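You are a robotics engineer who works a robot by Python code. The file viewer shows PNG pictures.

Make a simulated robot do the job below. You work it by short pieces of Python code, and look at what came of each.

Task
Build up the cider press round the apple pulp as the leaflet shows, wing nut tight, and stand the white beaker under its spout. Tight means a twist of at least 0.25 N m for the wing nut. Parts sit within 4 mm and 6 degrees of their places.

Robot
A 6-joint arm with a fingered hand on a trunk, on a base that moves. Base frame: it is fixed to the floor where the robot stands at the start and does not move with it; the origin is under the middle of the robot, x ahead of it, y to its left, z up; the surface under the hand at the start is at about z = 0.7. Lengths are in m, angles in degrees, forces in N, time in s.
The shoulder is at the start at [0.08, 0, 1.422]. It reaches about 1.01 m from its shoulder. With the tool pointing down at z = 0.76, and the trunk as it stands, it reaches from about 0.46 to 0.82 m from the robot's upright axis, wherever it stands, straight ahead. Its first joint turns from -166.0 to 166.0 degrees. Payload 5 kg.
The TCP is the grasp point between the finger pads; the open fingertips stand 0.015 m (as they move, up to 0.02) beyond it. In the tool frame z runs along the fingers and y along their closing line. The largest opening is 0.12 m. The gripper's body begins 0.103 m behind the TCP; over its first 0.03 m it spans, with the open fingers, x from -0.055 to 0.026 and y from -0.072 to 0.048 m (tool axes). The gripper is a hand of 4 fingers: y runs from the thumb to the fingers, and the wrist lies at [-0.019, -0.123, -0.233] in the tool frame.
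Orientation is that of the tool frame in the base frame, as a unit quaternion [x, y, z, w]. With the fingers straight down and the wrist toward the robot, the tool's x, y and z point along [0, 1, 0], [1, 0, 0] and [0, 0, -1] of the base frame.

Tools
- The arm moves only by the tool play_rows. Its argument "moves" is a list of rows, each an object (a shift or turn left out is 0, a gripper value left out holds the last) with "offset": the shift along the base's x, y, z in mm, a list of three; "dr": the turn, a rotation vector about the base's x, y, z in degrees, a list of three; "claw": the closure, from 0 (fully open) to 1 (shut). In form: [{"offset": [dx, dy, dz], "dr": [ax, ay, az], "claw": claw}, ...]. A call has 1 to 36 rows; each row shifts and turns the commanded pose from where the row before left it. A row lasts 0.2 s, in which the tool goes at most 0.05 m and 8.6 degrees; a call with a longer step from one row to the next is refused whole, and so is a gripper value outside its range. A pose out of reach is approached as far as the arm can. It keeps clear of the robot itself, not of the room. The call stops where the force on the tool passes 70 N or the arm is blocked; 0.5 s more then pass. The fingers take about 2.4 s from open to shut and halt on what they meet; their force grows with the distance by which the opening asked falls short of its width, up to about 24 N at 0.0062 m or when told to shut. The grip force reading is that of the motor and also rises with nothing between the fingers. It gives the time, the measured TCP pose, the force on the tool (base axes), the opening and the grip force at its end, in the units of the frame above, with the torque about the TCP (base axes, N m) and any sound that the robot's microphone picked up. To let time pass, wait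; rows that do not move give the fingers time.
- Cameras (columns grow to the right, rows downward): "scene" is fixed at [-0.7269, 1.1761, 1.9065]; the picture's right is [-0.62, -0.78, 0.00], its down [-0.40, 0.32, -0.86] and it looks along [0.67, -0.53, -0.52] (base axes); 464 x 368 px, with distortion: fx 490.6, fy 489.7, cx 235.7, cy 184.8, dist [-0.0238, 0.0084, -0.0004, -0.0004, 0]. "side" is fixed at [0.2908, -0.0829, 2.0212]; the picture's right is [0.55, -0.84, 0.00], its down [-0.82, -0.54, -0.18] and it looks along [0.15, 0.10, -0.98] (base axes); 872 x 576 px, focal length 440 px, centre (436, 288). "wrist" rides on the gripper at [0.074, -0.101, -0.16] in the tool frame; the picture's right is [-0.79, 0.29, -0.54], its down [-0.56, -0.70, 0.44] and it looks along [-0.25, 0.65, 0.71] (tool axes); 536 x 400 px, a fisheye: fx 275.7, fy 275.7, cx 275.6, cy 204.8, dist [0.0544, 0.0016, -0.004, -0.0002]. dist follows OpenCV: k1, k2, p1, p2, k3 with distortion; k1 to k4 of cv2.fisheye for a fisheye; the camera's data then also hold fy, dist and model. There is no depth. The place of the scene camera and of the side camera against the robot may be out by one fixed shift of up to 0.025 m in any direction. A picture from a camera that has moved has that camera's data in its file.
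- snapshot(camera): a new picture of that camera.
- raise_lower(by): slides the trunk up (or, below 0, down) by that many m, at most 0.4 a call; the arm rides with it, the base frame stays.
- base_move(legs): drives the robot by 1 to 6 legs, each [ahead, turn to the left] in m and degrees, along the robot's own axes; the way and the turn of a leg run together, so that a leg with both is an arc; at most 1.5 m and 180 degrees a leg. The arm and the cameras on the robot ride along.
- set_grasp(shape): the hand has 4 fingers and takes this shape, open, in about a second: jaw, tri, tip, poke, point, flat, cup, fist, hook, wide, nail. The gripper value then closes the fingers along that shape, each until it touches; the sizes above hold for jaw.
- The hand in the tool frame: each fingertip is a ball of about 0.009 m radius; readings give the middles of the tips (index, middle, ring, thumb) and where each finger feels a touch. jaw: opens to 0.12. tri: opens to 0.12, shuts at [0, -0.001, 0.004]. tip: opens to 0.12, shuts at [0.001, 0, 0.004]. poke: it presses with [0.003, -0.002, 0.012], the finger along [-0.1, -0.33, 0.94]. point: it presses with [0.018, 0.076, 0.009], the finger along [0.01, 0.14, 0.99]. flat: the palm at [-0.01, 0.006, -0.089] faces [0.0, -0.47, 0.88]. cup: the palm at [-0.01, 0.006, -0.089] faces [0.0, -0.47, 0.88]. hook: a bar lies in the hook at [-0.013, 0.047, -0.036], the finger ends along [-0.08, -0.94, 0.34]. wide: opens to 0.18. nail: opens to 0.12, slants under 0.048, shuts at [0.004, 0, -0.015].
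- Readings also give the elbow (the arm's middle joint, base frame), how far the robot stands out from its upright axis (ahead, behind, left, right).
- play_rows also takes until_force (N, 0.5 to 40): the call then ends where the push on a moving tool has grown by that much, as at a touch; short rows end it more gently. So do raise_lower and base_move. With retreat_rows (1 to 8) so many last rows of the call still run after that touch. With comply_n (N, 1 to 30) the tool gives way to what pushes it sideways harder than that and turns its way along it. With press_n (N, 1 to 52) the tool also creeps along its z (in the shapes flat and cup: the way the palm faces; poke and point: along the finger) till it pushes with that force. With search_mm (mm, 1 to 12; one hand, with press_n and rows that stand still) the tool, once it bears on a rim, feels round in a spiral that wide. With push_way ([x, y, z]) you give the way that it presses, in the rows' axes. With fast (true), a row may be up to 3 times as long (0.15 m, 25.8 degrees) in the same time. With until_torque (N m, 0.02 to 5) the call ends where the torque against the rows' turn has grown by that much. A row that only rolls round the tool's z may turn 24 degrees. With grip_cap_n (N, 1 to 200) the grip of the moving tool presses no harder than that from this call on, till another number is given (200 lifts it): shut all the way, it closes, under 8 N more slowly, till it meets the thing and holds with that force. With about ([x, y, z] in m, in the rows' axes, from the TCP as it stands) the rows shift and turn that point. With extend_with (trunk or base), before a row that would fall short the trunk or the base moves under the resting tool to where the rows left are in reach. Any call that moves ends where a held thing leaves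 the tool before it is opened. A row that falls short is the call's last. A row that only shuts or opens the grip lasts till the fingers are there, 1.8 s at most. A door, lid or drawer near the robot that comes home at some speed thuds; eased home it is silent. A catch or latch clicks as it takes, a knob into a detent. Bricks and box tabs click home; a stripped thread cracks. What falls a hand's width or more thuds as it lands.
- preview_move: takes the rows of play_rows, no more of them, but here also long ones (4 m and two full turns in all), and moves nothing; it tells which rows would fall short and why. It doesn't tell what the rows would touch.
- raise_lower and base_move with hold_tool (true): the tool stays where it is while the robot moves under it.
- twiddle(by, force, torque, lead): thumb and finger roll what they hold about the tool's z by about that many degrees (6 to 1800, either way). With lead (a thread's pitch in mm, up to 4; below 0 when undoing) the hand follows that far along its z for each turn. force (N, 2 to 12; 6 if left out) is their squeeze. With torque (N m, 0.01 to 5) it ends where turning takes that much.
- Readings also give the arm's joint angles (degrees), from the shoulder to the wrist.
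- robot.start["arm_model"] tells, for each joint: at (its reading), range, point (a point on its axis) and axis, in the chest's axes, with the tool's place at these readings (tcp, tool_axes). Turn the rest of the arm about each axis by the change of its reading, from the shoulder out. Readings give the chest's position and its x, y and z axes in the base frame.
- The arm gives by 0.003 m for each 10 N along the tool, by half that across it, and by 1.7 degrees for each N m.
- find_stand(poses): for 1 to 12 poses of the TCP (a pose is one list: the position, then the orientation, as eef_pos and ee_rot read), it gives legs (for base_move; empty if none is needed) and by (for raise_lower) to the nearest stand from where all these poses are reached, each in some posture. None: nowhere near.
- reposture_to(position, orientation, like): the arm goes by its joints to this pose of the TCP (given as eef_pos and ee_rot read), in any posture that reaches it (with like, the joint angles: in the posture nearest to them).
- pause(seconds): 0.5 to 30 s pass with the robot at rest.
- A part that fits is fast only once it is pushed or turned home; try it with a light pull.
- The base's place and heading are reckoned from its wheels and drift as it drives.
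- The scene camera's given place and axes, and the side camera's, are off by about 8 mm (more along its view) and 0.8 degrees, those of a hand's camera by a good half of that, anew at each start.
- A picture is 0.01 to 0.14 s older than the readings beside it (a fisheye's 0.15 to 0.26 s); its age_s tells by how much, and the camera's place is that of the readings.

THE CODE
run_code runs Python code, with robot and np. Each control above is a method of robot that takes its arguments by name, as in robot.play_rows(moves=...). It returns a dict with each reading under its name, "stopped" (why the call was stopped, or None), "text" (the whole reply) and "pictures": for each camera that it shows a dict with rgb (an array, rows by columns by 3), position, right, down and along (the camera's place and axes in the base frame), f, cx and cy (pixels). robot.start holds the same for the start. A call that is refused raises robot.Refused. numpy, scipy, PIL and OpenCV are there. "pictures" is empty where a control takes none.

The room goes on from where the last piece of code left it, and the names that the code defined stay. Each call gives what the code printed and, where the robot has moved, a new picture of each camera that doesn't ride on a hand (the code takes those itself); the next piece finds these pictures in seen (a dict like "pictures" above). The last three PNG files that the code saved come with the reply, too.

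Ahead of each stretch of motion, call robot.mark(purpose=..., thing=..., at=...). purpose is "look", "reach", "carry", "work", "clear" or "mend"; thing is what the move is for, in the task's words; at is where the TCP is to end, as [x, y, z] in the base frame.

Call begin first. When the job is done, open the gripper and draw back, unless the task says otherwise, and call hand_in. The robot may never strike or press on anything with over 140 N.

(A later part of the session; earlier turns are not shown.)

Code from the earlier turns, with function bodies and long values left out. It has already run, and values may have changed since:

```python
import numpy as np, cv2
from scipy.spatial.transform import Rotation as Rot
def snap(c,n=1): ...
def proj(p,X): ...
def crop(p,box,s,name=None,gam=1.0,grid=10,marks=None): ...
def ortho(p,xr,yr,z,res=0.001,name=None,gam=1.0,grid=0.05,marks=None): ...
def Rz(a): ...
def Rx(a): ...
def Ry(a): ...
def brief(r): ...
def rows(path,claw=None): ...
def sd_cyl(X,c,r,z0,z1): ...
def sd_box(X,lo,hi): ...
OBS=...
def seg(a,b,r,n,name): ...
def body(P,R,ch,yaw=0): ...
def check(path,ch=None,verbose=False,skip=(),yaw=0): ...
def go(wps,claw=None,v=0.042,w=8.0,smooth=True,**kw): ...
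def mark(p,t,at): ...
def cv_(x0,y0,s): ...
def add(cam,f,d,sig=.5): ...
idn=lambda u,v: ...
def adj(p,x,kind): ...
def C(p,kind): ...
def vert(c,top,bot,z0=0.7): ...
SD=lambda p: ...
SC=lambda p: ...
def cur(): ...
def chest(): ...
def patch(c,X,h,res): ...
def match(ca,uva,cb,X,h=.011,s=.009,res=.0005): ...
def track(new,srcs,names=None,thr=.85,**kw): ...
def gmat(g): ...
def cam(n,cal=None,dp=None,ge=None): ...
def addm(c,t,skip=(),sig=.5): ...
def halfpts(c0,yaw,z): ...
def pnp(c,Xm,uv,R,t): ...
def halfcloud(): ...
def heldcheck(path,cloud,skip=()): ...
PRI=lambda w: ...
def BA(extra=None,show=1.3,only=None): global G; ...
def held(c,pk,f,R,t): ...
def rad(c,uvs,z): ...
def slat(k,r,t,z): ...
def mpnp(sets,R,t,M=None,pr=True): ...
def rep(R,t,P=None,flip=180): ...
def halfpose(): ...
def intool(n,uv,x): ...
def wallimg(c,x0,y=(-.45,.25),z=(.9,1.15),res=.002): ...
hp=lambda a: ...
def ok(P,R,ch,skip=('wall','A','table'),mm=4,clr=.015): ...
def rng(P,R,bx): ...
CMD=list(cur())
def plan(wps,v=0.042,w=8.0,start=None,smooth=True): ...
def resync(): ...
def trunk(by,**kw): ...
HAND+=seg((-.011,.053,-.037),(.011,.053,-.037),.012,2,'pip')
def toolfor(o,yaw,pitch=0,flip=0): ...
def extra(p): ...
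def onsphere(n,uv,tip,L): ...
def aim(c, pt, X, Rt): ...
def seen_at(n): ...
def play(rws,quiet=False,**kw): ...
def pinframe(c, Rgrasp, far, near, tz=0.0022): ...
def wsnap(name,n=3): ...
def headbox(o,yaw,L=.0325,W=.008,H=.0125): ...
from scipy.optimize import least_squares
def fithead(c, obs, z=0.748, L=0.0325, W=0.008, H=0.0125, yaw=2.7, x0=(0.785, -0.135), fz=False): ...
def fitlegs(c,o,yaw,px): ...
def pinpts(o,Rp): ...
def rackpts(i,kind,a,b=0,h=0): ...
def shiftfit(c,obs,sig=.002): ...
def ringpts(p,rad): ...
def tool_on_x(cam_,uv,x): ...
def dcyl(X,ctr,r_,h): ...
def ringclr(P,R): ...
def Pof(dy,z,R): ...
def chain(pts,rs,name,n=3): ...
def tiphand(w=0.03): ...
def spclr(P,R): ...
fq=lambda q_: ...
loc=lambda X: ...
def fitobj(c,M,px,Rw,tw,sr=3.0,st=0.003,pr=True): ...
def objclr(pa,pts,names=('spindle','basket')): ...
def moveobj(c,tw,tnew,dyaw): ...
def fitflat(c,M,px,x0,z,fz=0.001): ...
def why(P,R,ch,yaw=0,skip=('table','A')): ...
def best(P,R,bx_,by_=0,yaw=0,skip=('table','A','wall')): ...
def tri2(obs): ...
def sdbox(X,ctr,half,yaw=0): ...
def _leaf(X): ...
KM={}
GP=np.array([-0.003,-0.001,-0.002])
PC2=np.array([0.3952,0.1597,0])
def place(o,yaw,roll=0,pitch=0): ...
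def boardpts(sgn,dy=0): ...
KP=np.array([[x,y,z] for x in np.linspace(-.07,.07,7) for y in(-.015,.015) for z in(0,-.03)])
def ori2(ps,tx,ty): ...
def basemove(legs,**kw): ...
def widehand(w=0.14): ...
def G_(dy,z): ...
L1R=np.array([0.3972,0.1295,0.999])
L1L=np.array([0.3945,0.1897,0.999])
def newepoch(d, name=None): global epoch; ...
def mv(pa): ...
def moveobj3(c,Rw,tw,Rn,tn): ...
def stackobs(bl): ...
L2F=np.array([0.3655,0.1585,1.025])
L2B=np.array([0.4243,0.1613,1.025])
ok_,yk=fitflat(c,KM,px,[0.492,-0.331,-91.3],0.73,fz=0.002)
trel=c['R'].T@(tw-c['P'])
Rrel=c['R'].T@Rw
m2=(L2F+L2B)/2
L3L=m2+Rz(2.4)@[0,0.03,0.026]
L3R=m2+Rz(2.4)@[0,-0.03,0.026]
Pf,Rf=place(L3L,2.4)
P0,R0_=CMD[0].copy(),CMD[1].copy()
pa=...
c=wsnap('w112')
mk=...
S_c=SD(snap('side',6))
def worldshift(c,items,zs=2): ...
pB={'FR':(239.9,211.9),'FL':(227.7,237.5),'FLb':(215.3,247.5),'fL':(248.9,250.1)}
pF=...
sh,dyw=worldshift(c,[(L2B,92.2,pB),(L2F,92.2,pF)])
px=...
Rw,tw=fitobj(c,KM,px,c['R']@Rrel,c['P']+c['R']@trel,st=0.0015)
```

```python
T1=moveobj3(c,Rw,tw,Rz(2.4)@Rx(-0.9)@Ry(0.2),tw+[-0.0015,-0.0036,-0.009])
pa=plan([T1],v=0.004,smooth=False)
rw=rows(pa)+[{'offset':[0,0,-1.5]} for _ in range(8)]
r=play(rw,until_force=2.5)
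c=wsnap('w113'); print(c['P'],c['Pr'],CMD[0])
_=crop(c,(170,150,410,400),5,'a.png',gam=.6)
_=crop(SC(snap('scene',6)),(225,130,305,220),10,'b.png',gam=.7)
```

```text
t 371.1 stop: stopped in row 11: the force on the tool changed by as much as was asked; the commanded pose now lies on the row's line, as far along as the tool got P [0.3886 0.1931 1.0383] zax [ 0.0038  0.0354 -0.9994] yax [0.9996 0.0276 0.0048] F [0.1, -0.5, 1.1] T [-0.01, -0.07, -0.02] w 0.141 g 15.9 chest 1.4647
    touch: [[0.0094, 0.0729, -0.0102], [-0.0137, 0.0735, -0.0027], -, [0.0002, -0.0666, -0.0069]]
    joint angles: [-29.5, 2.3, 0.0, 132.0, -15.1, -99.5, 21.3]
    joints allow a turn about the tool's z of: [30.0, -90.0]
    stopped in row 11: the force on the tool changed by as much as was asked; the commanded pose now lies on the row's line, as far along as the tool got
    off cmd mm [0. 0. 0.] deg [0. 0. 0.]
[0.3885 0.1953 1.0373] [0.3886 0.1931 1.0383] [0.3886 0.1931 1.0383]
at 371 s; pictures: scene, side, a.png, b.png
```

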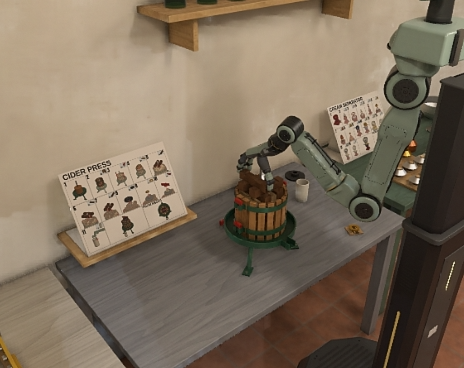

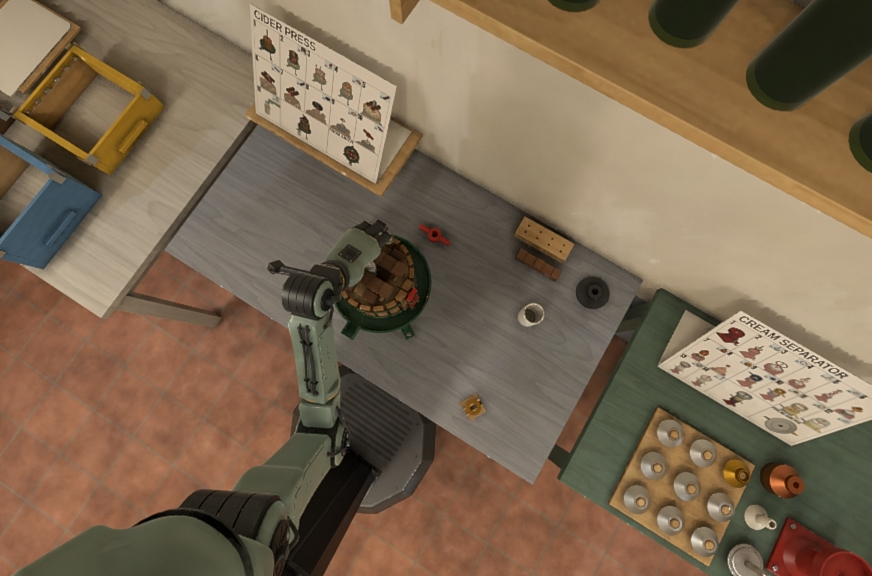

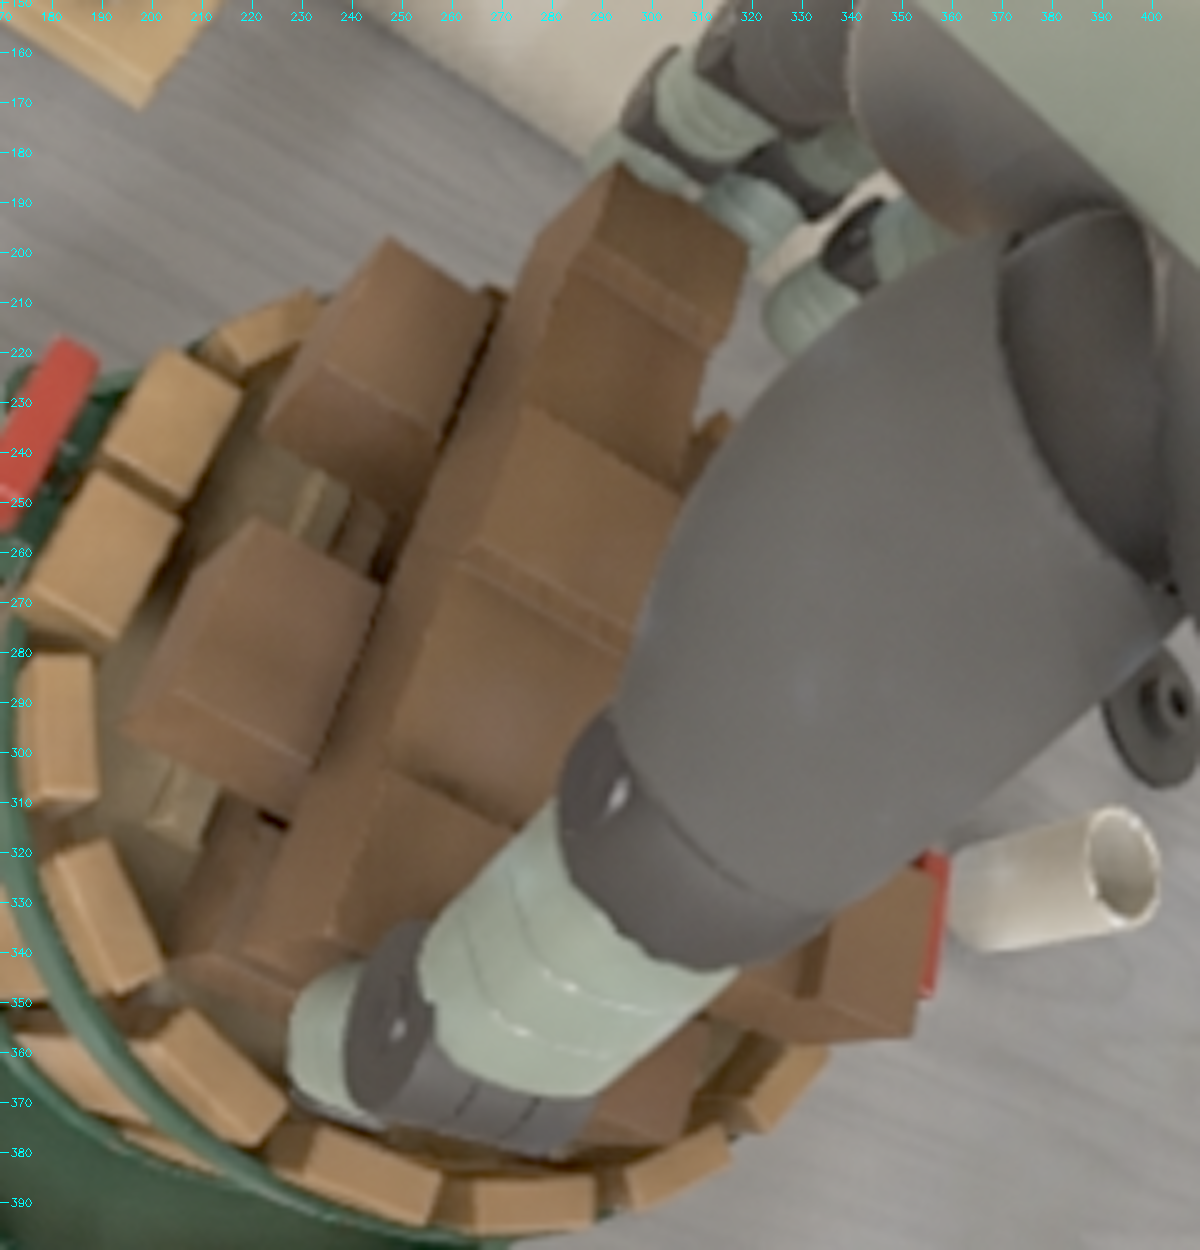

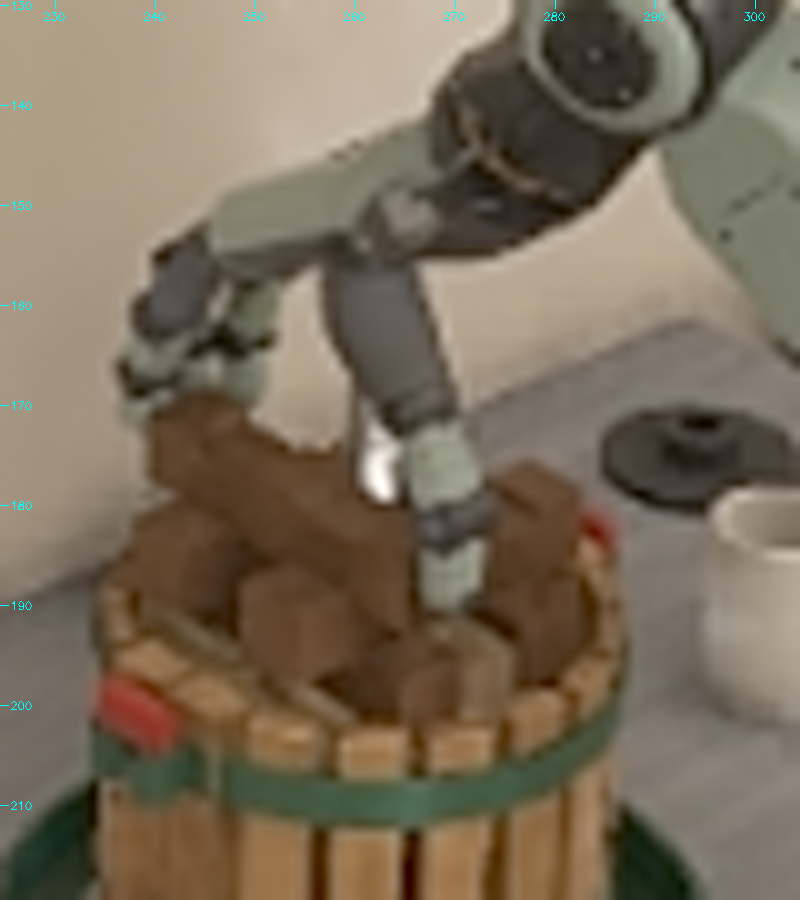

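```python
BL=[(L1R,1.2),(L1L,1.8),(L2F,92.2),(L2B,92.2),(L3L,2.4)]; OBS['stack']=stackobs(BL)
HAND[:]=widehand(0.158)
for tx in (0,4,8):
  for ty in (0,5,10,15):
    Rk=ori2(-88,tx,ty); Pk=np.array([0.7105,-0.179,0.7225])-Rk@GP
    if tx==0: print(tx,ty,rng(Pk,Rk,chest()[0]),[why(Pk,Rk,(chest()[0],chest()[1],z),skip=()) for z in (1.14,1.18,1.22)])
```

```text
0 0 1.06-1.18 [(25, 36, {'table': (20, 'middle')}), (24, 26, {'table': (20, 'middle')}), None]
0 5 1.08-1.24 [(25, 47, {'table': (19, 'middle')}), (30, 41, {'table': (19, 'middle')}), (29, 31, {'table': (19, 'middle')})]
0 10 1.12-1.26 [(26, 55, {'table': (18, 'middle')}), (31, 50, {'table': (18, 'middle')}), (36, 43, {'table': (18, 'middle')})]
0 15 1.14-1.30 [(28, 62, {'tray': (18, 'fore'), 'table': (16, 'ring')}), (33, 57, {'table': (16, 'ring')}), (38, 51, {'table': (16, 'ring')})]
at 371 s; pictures: none, as the robot has not moved
```

```python
P0,R0_=CMD[0].copy(),CMD[1].copy()
Rk=ori2(-88,0,7); Pk=np.array([0.7095,-0.179,0.7235])-Rk@GP
dz=-0.255
pa=plan([(P0+[0.002,0.002,0.03],R0_,.016),((0.545,0.205,1.07),ori2(2,0,0)),((0.59,0.06,1.065),ori2(-25,0,3)),(Pk+[0,0,0.05-dz],Rk)])
check(pa); print([spclr(*x)[0] for x in pa[:12]])
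for s in (0,.5,1): print(why(pa[-1][0]+[0,0,dz*s],Rk,chest()+[0,0,dz*s],skip=()))
check([(Pk,Rk)],chest()+[0,0,dz])
print(robot.preview_move(moves=rows(pa))['text'][:200])
```

```text
rows 20 joint margin (np.float64(11.1), 3, array([ -29.,    7.,    0.,  133.,  -15., -104.,   19.])) elbow (np.float64(0.128), np.float64(0.027), 0) {'spindle': (0.021, 'palm', 0), 'stack': (0.004, 'middle', 0)}
[np.float64(21.4), np.float64(25.0), np.float64(36.0), np.float64(50.2), np.float64(40.0), np.float64(21.6), np.float64(25.8), np.float64(42.8), np.float64(52.8), np.float64(66.5), np.float64(88.7), np.float64(114.9)]
(27, 49, {})
(27, 49, {})
(27, 49, {})
rows 0 joint margin (np.float64(34.2), 0, array([  5.,  51.,   0.,  40., -36., -81.,  88.])) elbow (np.float64(0.419), np.float64(-0.031), 0) {'table': (0.02, 'middle', 0), 'basket': (0.044, 'fore', 0)}
every row is in reach
fingertips at the last pose, as now bent (base frame): [[0.725, -0.26, 1.029], [0.703, -0.261, 1.026], [0.681, -0.257, 1.024], [0.711, -0.106, 1.028]]
at 371 s; pictures: scene, side
```

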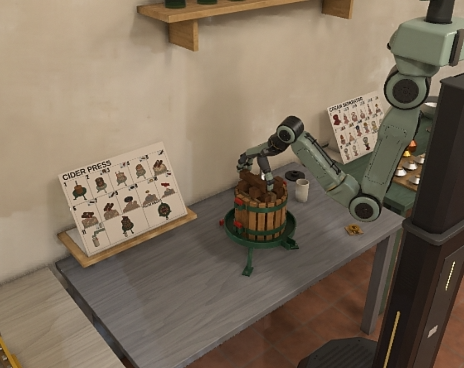

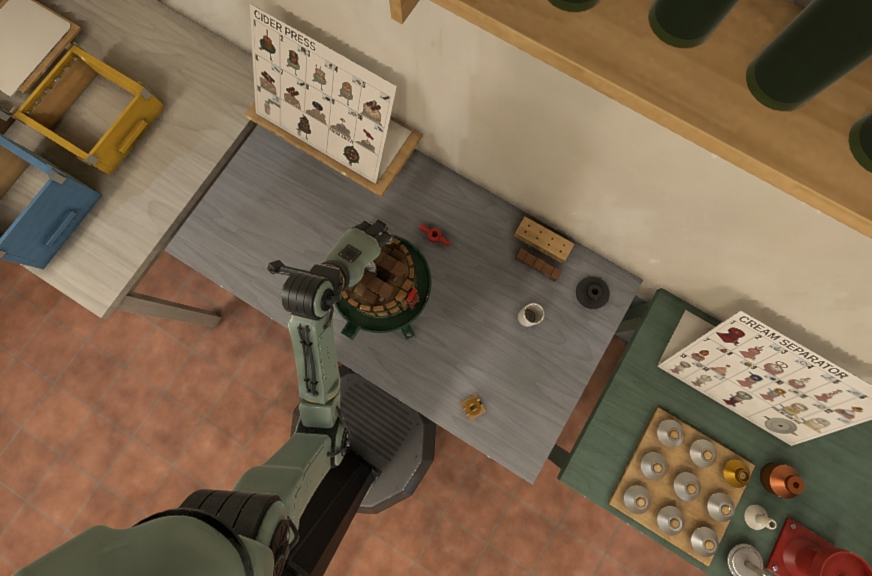

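```python
pa=plan([(P0+[0.001,0.002,0.038],R0_,.014),((0.545,0.207,1.078),ori2(2,0,0)),((0.59,0.06,1.07),ori2(-25,0,3)),(Pk+[0,0,0.05-dz],Rk)])
check(pa); print([why(P,R,chest())[2].get('stack') for P,R in pa[:9]])
mark('clear','block',pa[4][0])
r=play([{'claw':0.12}]); print(r.get('touch'))
if not r.get('touch'):
    mark('reach','block',Pk)
    r=play(rows(pa))
    if not r['stopped']: trunk(dz)
    c=wsnap('w114'); print(c['P'],c['Pr'],CMD[0])
    mk2=np.array([Rz(92-180)@v+[0.7105,-0.179,0.73] for v in KM.values()])
    _=crop(c,(130,150,390,400),5,'a.png',gam=.6,marks=mk2)
    S_c=SD(snap('side',6)); _=ortho(S_c,(0.30,0.48),(0.07,0.25),1.051,0.0002,'c.png',.6,0.02,marks=[Rz(2.4)@v+o_ for o_ in (L3L,) for k,v in KM.items() if 'b' not in k])
```

```text
rows 20 joint margin (np.float64(9.7), 4, array([ -28.,    8.,    0.,  132.,  -15., -105.,   19.])) elbow (np.float64(0.128), np.float64(0.027), 0) {'spindle': (0.021, 'palm', 0), 'stack': (0.004, 'middle', 1)}
[(4, 'middle'), (4, 'middle'), (7, 'middle'), (19, 'middle'), None, None, None, None, None]
t 372.7 stop: None P [0.3887 0.1932 1.0381] zax [-0.0004  0.0339 -0.9994] yax [0.9996 0.0277 0.0005] F [-0.1, 0.6, 0.0] T [0.0, -0.02, 0.01] w 0.1565 g 0.0 chest 1.4647
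    mean force: [-0.15, 0.03, 0.22]
    joint angles: [-29.5, 2.3, 0.0, 132.0, -15.0, -99.6, 21.2]
    joints allow a turn about the tool's z of: [30.0, -90.0]
    off cmd mm [ 0.1  0.1 -0.2] deg [-0.1  0.2  0. ]
None
t 377.3 stop: None P [ 0.7118 -0.1798  1.0262] zax [ 0.1276  0.008  -0.9918] yax [ 0.0349 -0.9994 -0.0036] F [0.9, -0.1, 0.2] T [0.02, 0.0, 0.02] w 0.1581 g 0.0 chest 1.4647
    joint angles: [5.1, 50.5, 0.0, 49.4, -35.5, -87.8, 82.6]
    joints allow a turn about the tool's z of: [20.0, -140.0]
    off cmd mm [-0.9  0.1 -0.7] deg [ 0.2 -0.3 -0. ]
t 381.1 stop: None P [ 0.7136 -0.1785  0.7734] zax [ 0.1276  0.0061 -0.9918] yax [ 0.0367 -0.9993 -0.0014] F [0.7, 0.7, 0.0] T [-0.02, -0.01, -0.01] w 0.1581 g 0.0 chest 1.2091
    joint angles: [5.1, 50.6, 0.0, 49.3, -35.5, -87.8, 82.6]
    off cmd mm [0.9 1.4 1.5]
[ 0.7117 -0.1785  0.7719] [ 0.7136 -0.1785  0.7734] [ 0.7128 -0.1799  0.7719]
at 381 s; pictures: scene, side, a.png, c.png
```

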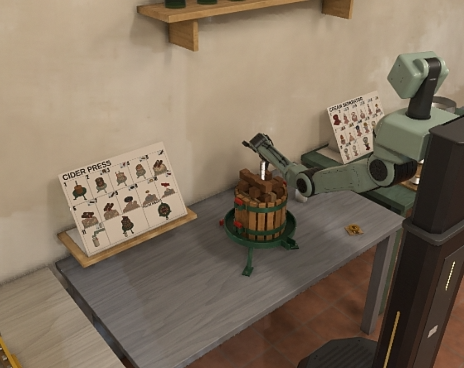

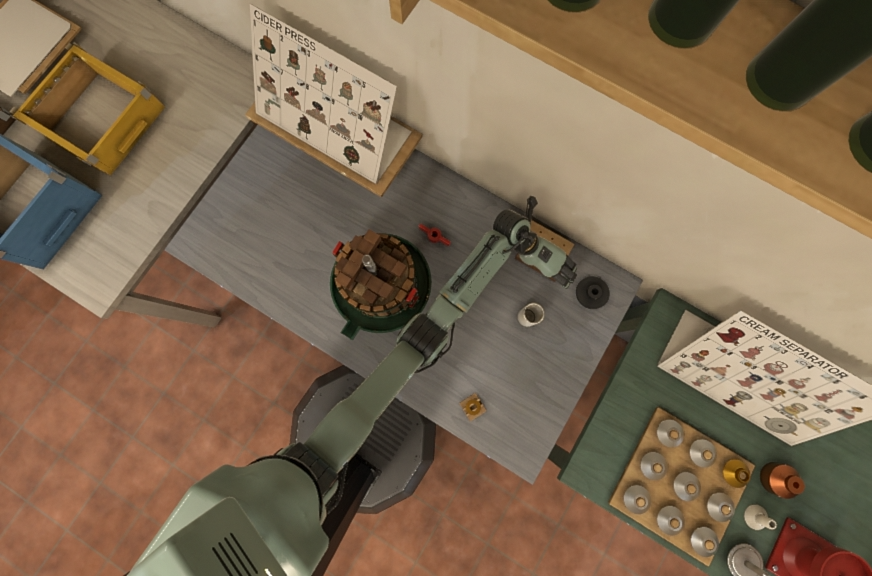

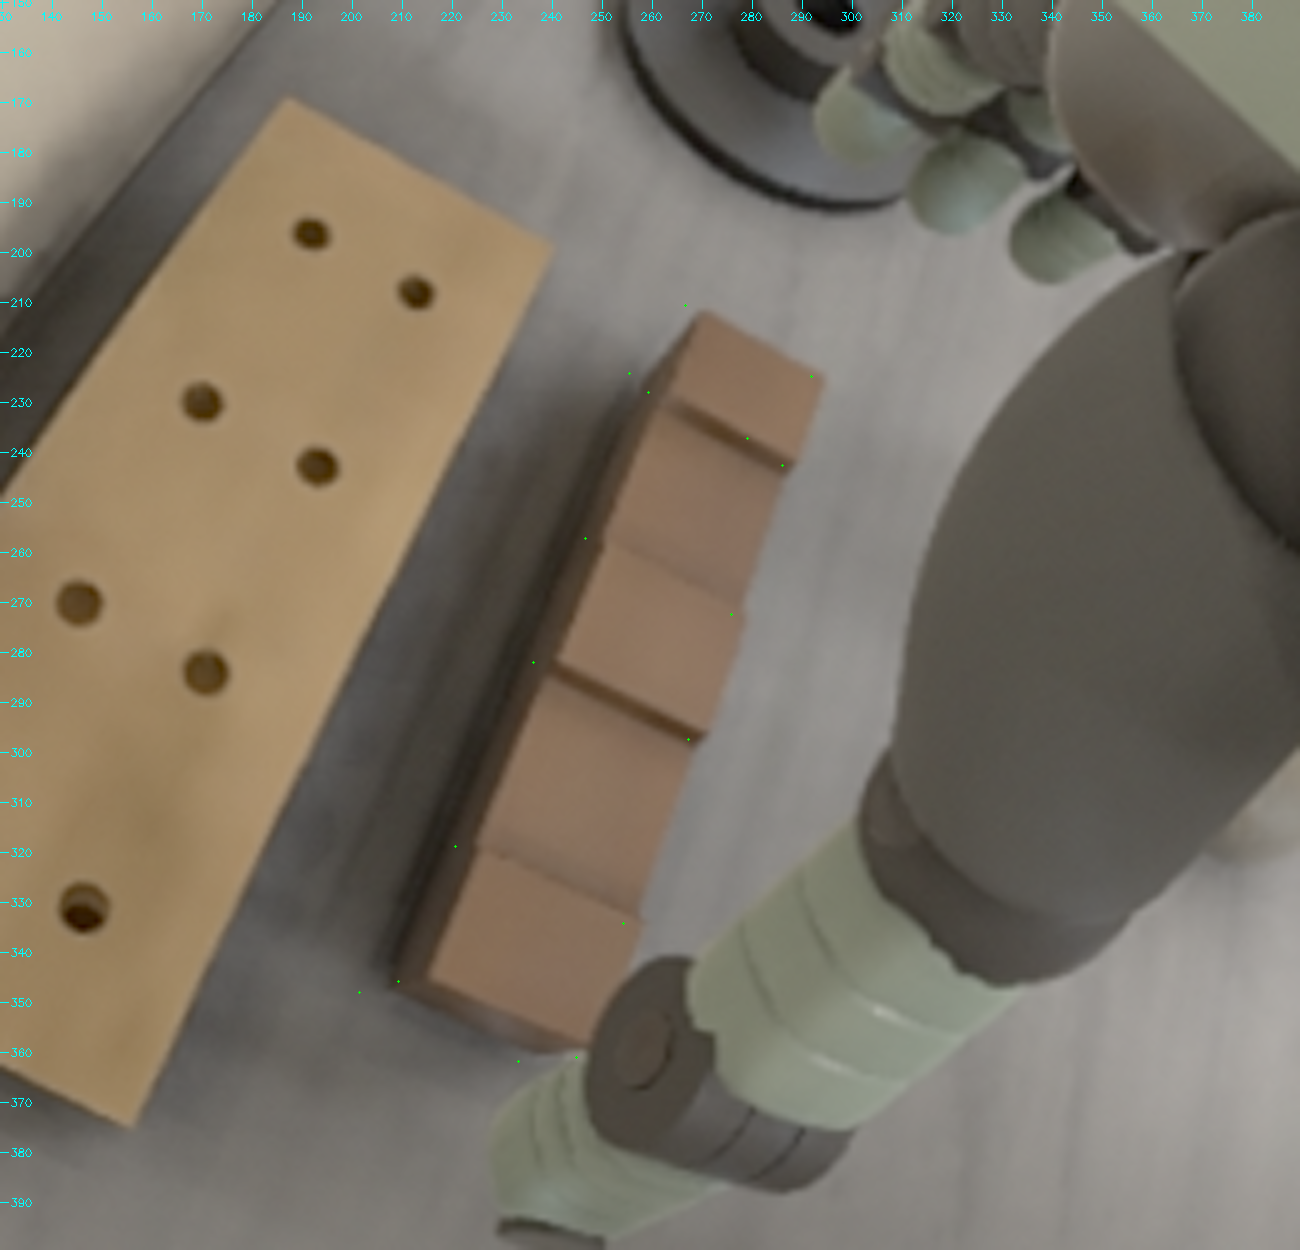

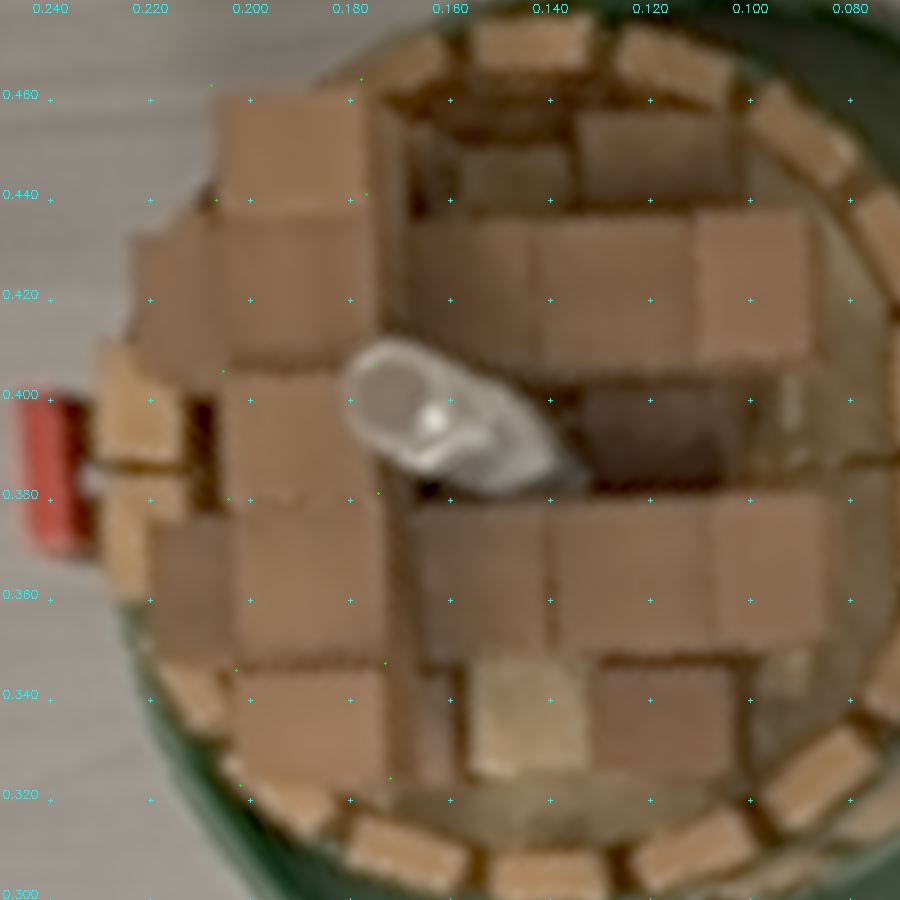

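```python
L3L=np.array([0.3925,0.1898,1.051])
px={'FL':(270.5,211.1),'FR':(294.7,225.1),'fL':(263.1,228.1),'fR':(288.5,242.3),'mL':(250.7,257.9),'mR':(279.1,271.9),'nL':(240.5,281.7),'nR':(271.1,296.1),'oL':(225.1,319.1),'oR':(258.3,333.1),'NL':(214.5,344.9),'NLb':(207.5,346.9)}
ok_,yk=fitflat(c,KM,px,[0.7105,-0.179,-88],0.73,fz=0.002)
Rk=ori2(yk,0,7)
T1=aim(c,GP,ok_+[0,0,-0.0055],Rk); print(T1[0]-CMD[0])
pa=plan([(T1[0]+[0,0,0.02],T1[1],.02),(T1[0],T1[1],.012)])
r=play(rows(pa))
if not r['stopped'] and abs(r['ft_force'][2])<2 and not r.get('touch'):
    r=play([{'claw':0.262},{'claw':0.262}],grip_cap_n=16)
c=wsnap('w115'); print(c['P'],c['Pr'],CMD[0])
_=crop(c,(150,130,390,400),5,'a.png',gam=.6,marks=np.array([Rz(yk)@v+ok_ for v in KM.values()]))
_=crop(seen_at('w114'),(200,90,380,230),6,'b.png',gam=.5)
```

```text
fit [  0.707   -0.1818 -87.8204  -0.0014] [-0.8 -0.1 -0.  -0.  -0.5  0.2  0.5  0.4 -0.  -0.6  0.3  0.2  0.1  0.1  0.1  0.7  0.5 -0.9  0.5  0.1  0.2 -0.  -1.1  0.3]
[-0.0015 -0.0042 -0.0505]
t 382.7 stop: None P [ 0.7108 -0.1825  0.7198] zax [ 0.1197  0.004  -0.9928] yax [ 0.0366 -0.9993  0.0004] F [-0.6, 0.6, 0.2] T [0.07, -0.01, -0.02] w 0.1581 g 0.0 chest 1.2091
    joint angles: [5.3, 50.7, 0.0, 40.2, -36.4, -80.7, 87.5]
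    joints allow a turn about the tool's z of: [10.0, -130.0]
    off cmd mm [-0.4  1.6 -1.6] deg [ 0.2 -0.1 -0. ]
t 384.2 stop: None P [ 0.7108 -0.1828  0.722 ] zax [ 0.1198 -0.002  -0.9928] yax [ 0.0362 -0.9993  0.0064] F [-0.7, 1.9, 2.5] T [-0.15, 0.01, -0.02] w 0.1374 g 15.8 chest 1.2091
    mean force: [-0.07, 0.13, 0.56]
    touch: [[0.0083, 0.0696, -0.0072], [-0.0144, 0.0711, -0.0001], -, [0.0011, -0.0701, -0.0054]]
    joint angles: [5.2, 50.7, 0.0, 40.3, -36.6, -80.8, 87.6]
    joints allow a turn about the tool's z of: [10.0, -130.0]
    off cmd mm [-0.4  1.3  0.6] deg [-0.1 -0.1 -0. ]
[ 0.7104 -0.1811  0.7201] [ 0.7108 -0.1828  0.722 ] [ 0.7113 -0.1841  0.7214]
at 384 s; pictures: scene, side, a.png, b.png
```

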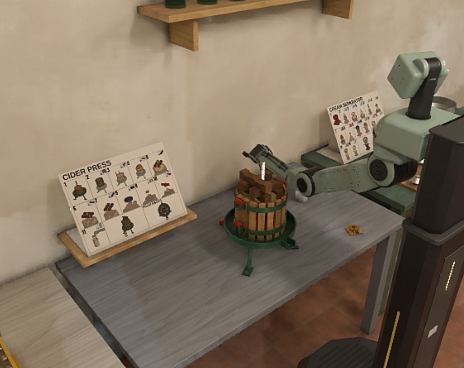

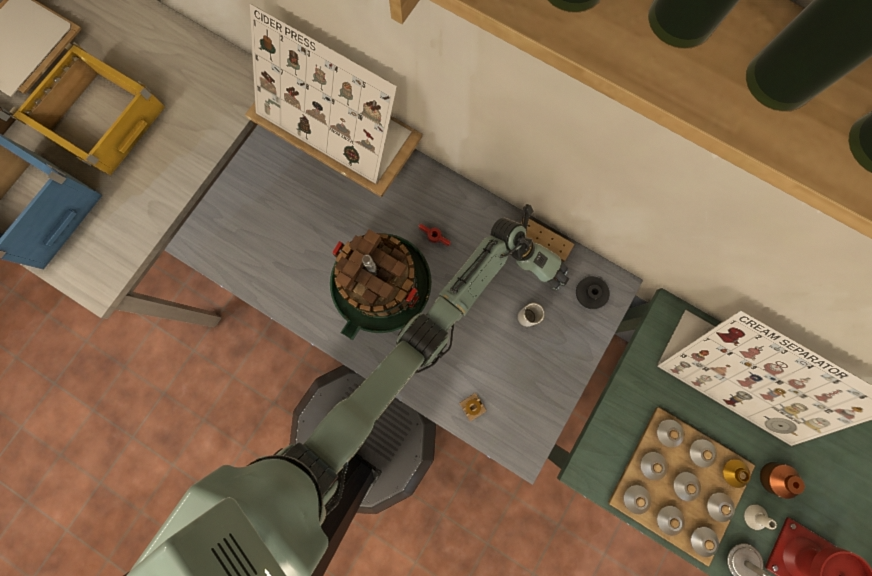

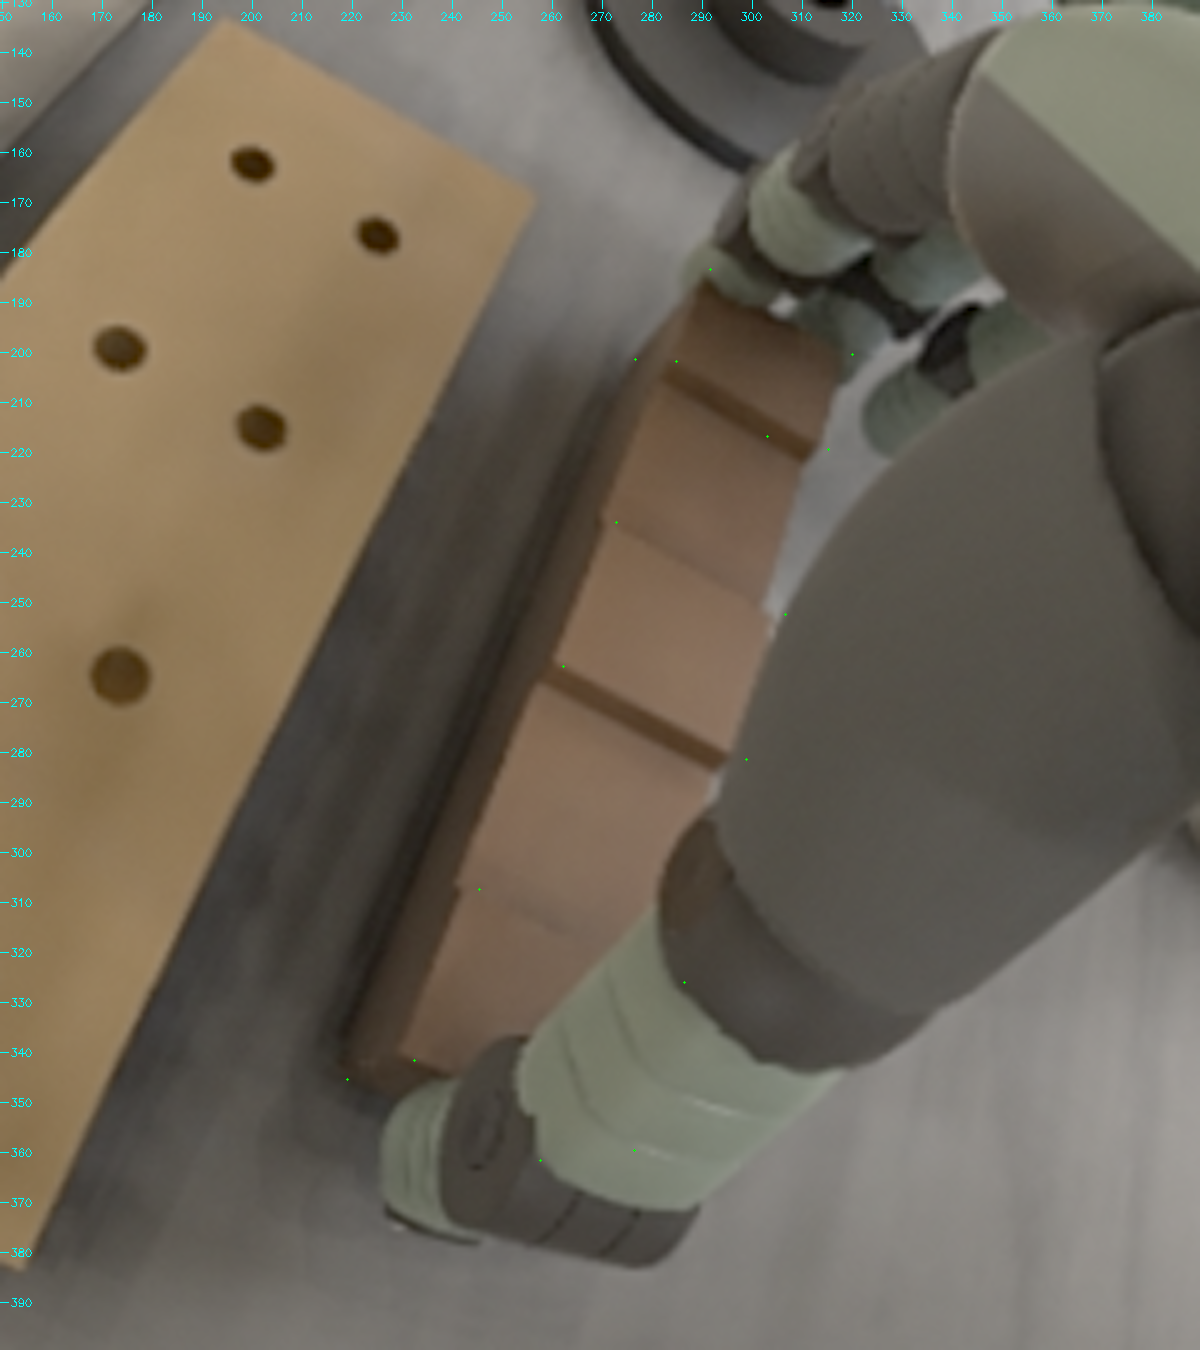

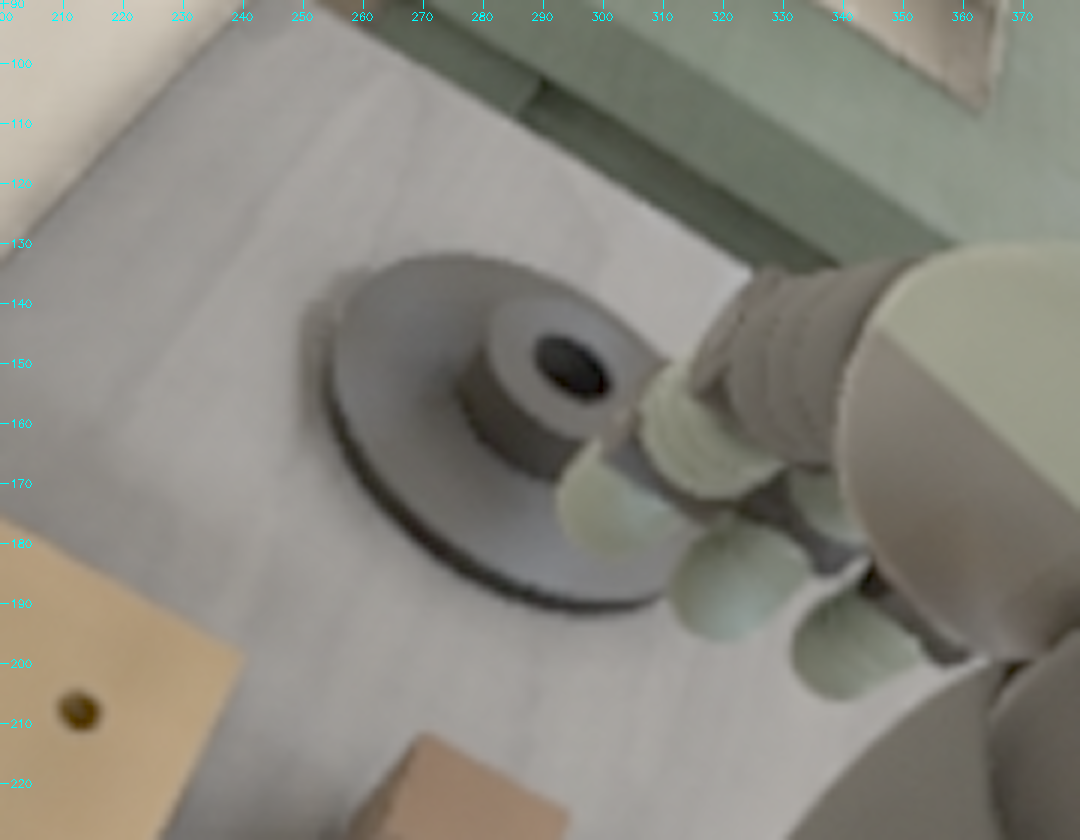

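```python
px={'fL':(283.1,202.5),'fR':(312.5,218.9),'mL':(270.5,233.5),'mR':(303.5,252.5),'nL':(259.9,261.5),'nR':(295.1,280.5),'oL':(241.5,306.5),'NL':(229.1,339.9),'NLb':(218.5,343.1)}
Rw,tw=fitobj(c,KM,px,Rz(yk),ok_,st=0.002,sr=1.5)
trel=c['R'].T@(tw-c['P']); Rrel=c['R'].T@Rw; print(trel,Rot.from_matrix(Rrel).as_euler('xyz',degrees=True))
HAND[:]=widehand(0.14)
Pf,Rf=place(L3R,2.4); print(Pf,spclr(Pf,Rf))
dz=0.27; ch2=chest()+[0,0,dz]
S0=(CMD[0]+[0,0,dz],CMD[1].copy())
pa=plan([((0.58,-0.03,1.05),ori2(-38,0,7)),((0.43,0.075,1.062),ori2(0,0,7)),(Pf+[0.002,-0.004,0.015],Rf,.03)],start=S0)
check(pa,ch2); print(objclr(pa,KP,('spindle','basket','stack','tray','beaker')),[spclr(*x)[0] for x in pa[-6:]])
for s in (0,.3,.6,1): print(why(CMD[0]+[0,0,dz*s],CMD[1],chest()+[0,0,dz*s]))
```

```text
pos [ 0.7081 -0.1831  0.7253] rpy [ -0.89  -0.83 -87.84] res [-0.5 -0.6  0.4  0.2 -0.2  0.5  0.4 -0.5 -0.6  0.8  0.7  0.1  0.7 -0.2  0.2 -0.4 -1.   0.2]
[-0.0018  0.002  -0.0054] [172.1662   0.453   89.8272]
[0.3941 0.1323 1.0459] (np.float64(38.1), 'palm')
rows 16 joint margin (np.float64(11.0), 16, array([-13.,   0.,   0., 136.,  -0., -99.,  13.])) elbow (np.float64(0.118), np.float64(0.009), 16) {'stack': (0.031, 'thumb', 13)}
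{'spindle': 0.0098, 'basket': 0.0542, 'stack': 0.0108, 'tray': 0.185, 'beaker': 0.2022} [np.float64(83.8), np.float64(74.4), np.float64(68.0), np.float64(60.4), np.float64(56.6), np.float64(51.4)]
(34, 40, {})
(34, 40, {})
(34, 40, {})
(34, 40, {})
at 384 s; pictures: none, as the robot has not moved
```

```python
mark('carry','block',Pf)
r=trunk(dz); print(r.get('touch'))
if not r['stopped'] and r['grip_width']>0.134:
    pa=plan([((0.58,-0.03,1.05),ori2(-38,0,7)),((0.43,0.075,1.062),ori2(0,0,7)),(Pf+[0.002,-0.004,0.015],Rf,.03)])
    r=play(rows(pa))
c=wsnap('w116'); print(c['P'],c['Pr'],CMD[0])
mk=np.array([Rz(yw)@v+o_ for o_,yw in ((L3L,2.4),) for k,v in KM.items()]+[[PC2[0],PC2[1],1.096]])
_=crop(c,(150,130,410,400),5,'a.png',gam=.6,marks=mk)
S_c=SD(snap('side',6)); _=ortho(S_c,(0.30,0.48),(0.07,0.25),1.066,0.0002,'c.png',.6,0.02)
```

```text
t 388.1 stop: None P [ 0.7127 -0.1827  0.9895] zax [ 0.1198  0.002  -0.9928] yax [ 0.0365 -0.9993  0.0024] F [-0.7, -0.1, -1.5] T [-0.02, 0.0, -0.04] w 0.1367 g 12.5 chest 1.4791
    touch: [[0.0088, 0.0697, -0.0051], [-0.0144, 0.069, 0.001], -, [-0.0005, -0.0712, -0.006]]
    joint angles: [5.3, 50.7, 0.0, 40.1, -36.4, -80.7, 87.5]
    off cmd mm [ 1.5  1.4 -1.9]
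[[0.0088, 0.0697, -0.0051], [-0.0144, 0.069, 0.001], None, [-0.0005, -0.0712, -0.006]]
t 391.7 stop: None P [0.3973 0.1303 1.064 ] zax [-0.0219  0.1351 -0.9906] yax [ 0.9992  0.036  -0.0172] F [-0.2, -0.5, -0.1] T [0.03, 0.01, 0.01] w 0.1365 g 13.3 chest 1.4792
    touch: [[0.0082, 0.068, -0.0041], [-0.0133, 0.0686, 0.0011], -, [-0.0005, -0.0714, -0.006]]
    joint angles: [-13.6, 0.6, 0.0, 135.8, -0.4, -99.5, 13.6]
    joints allow a turn about the tool's z of: [40.0, -80.0]
    off cmd mm [1.2 2.  3.1] deg [-0.   0.5 -0.2]
[0.3968 0.1313 1.0632] [0.3973 0.1303 1.064 ] [0.3961 0.1283 1.0609]
at 392 s; pictures: scene, side, a.png, c.png
```

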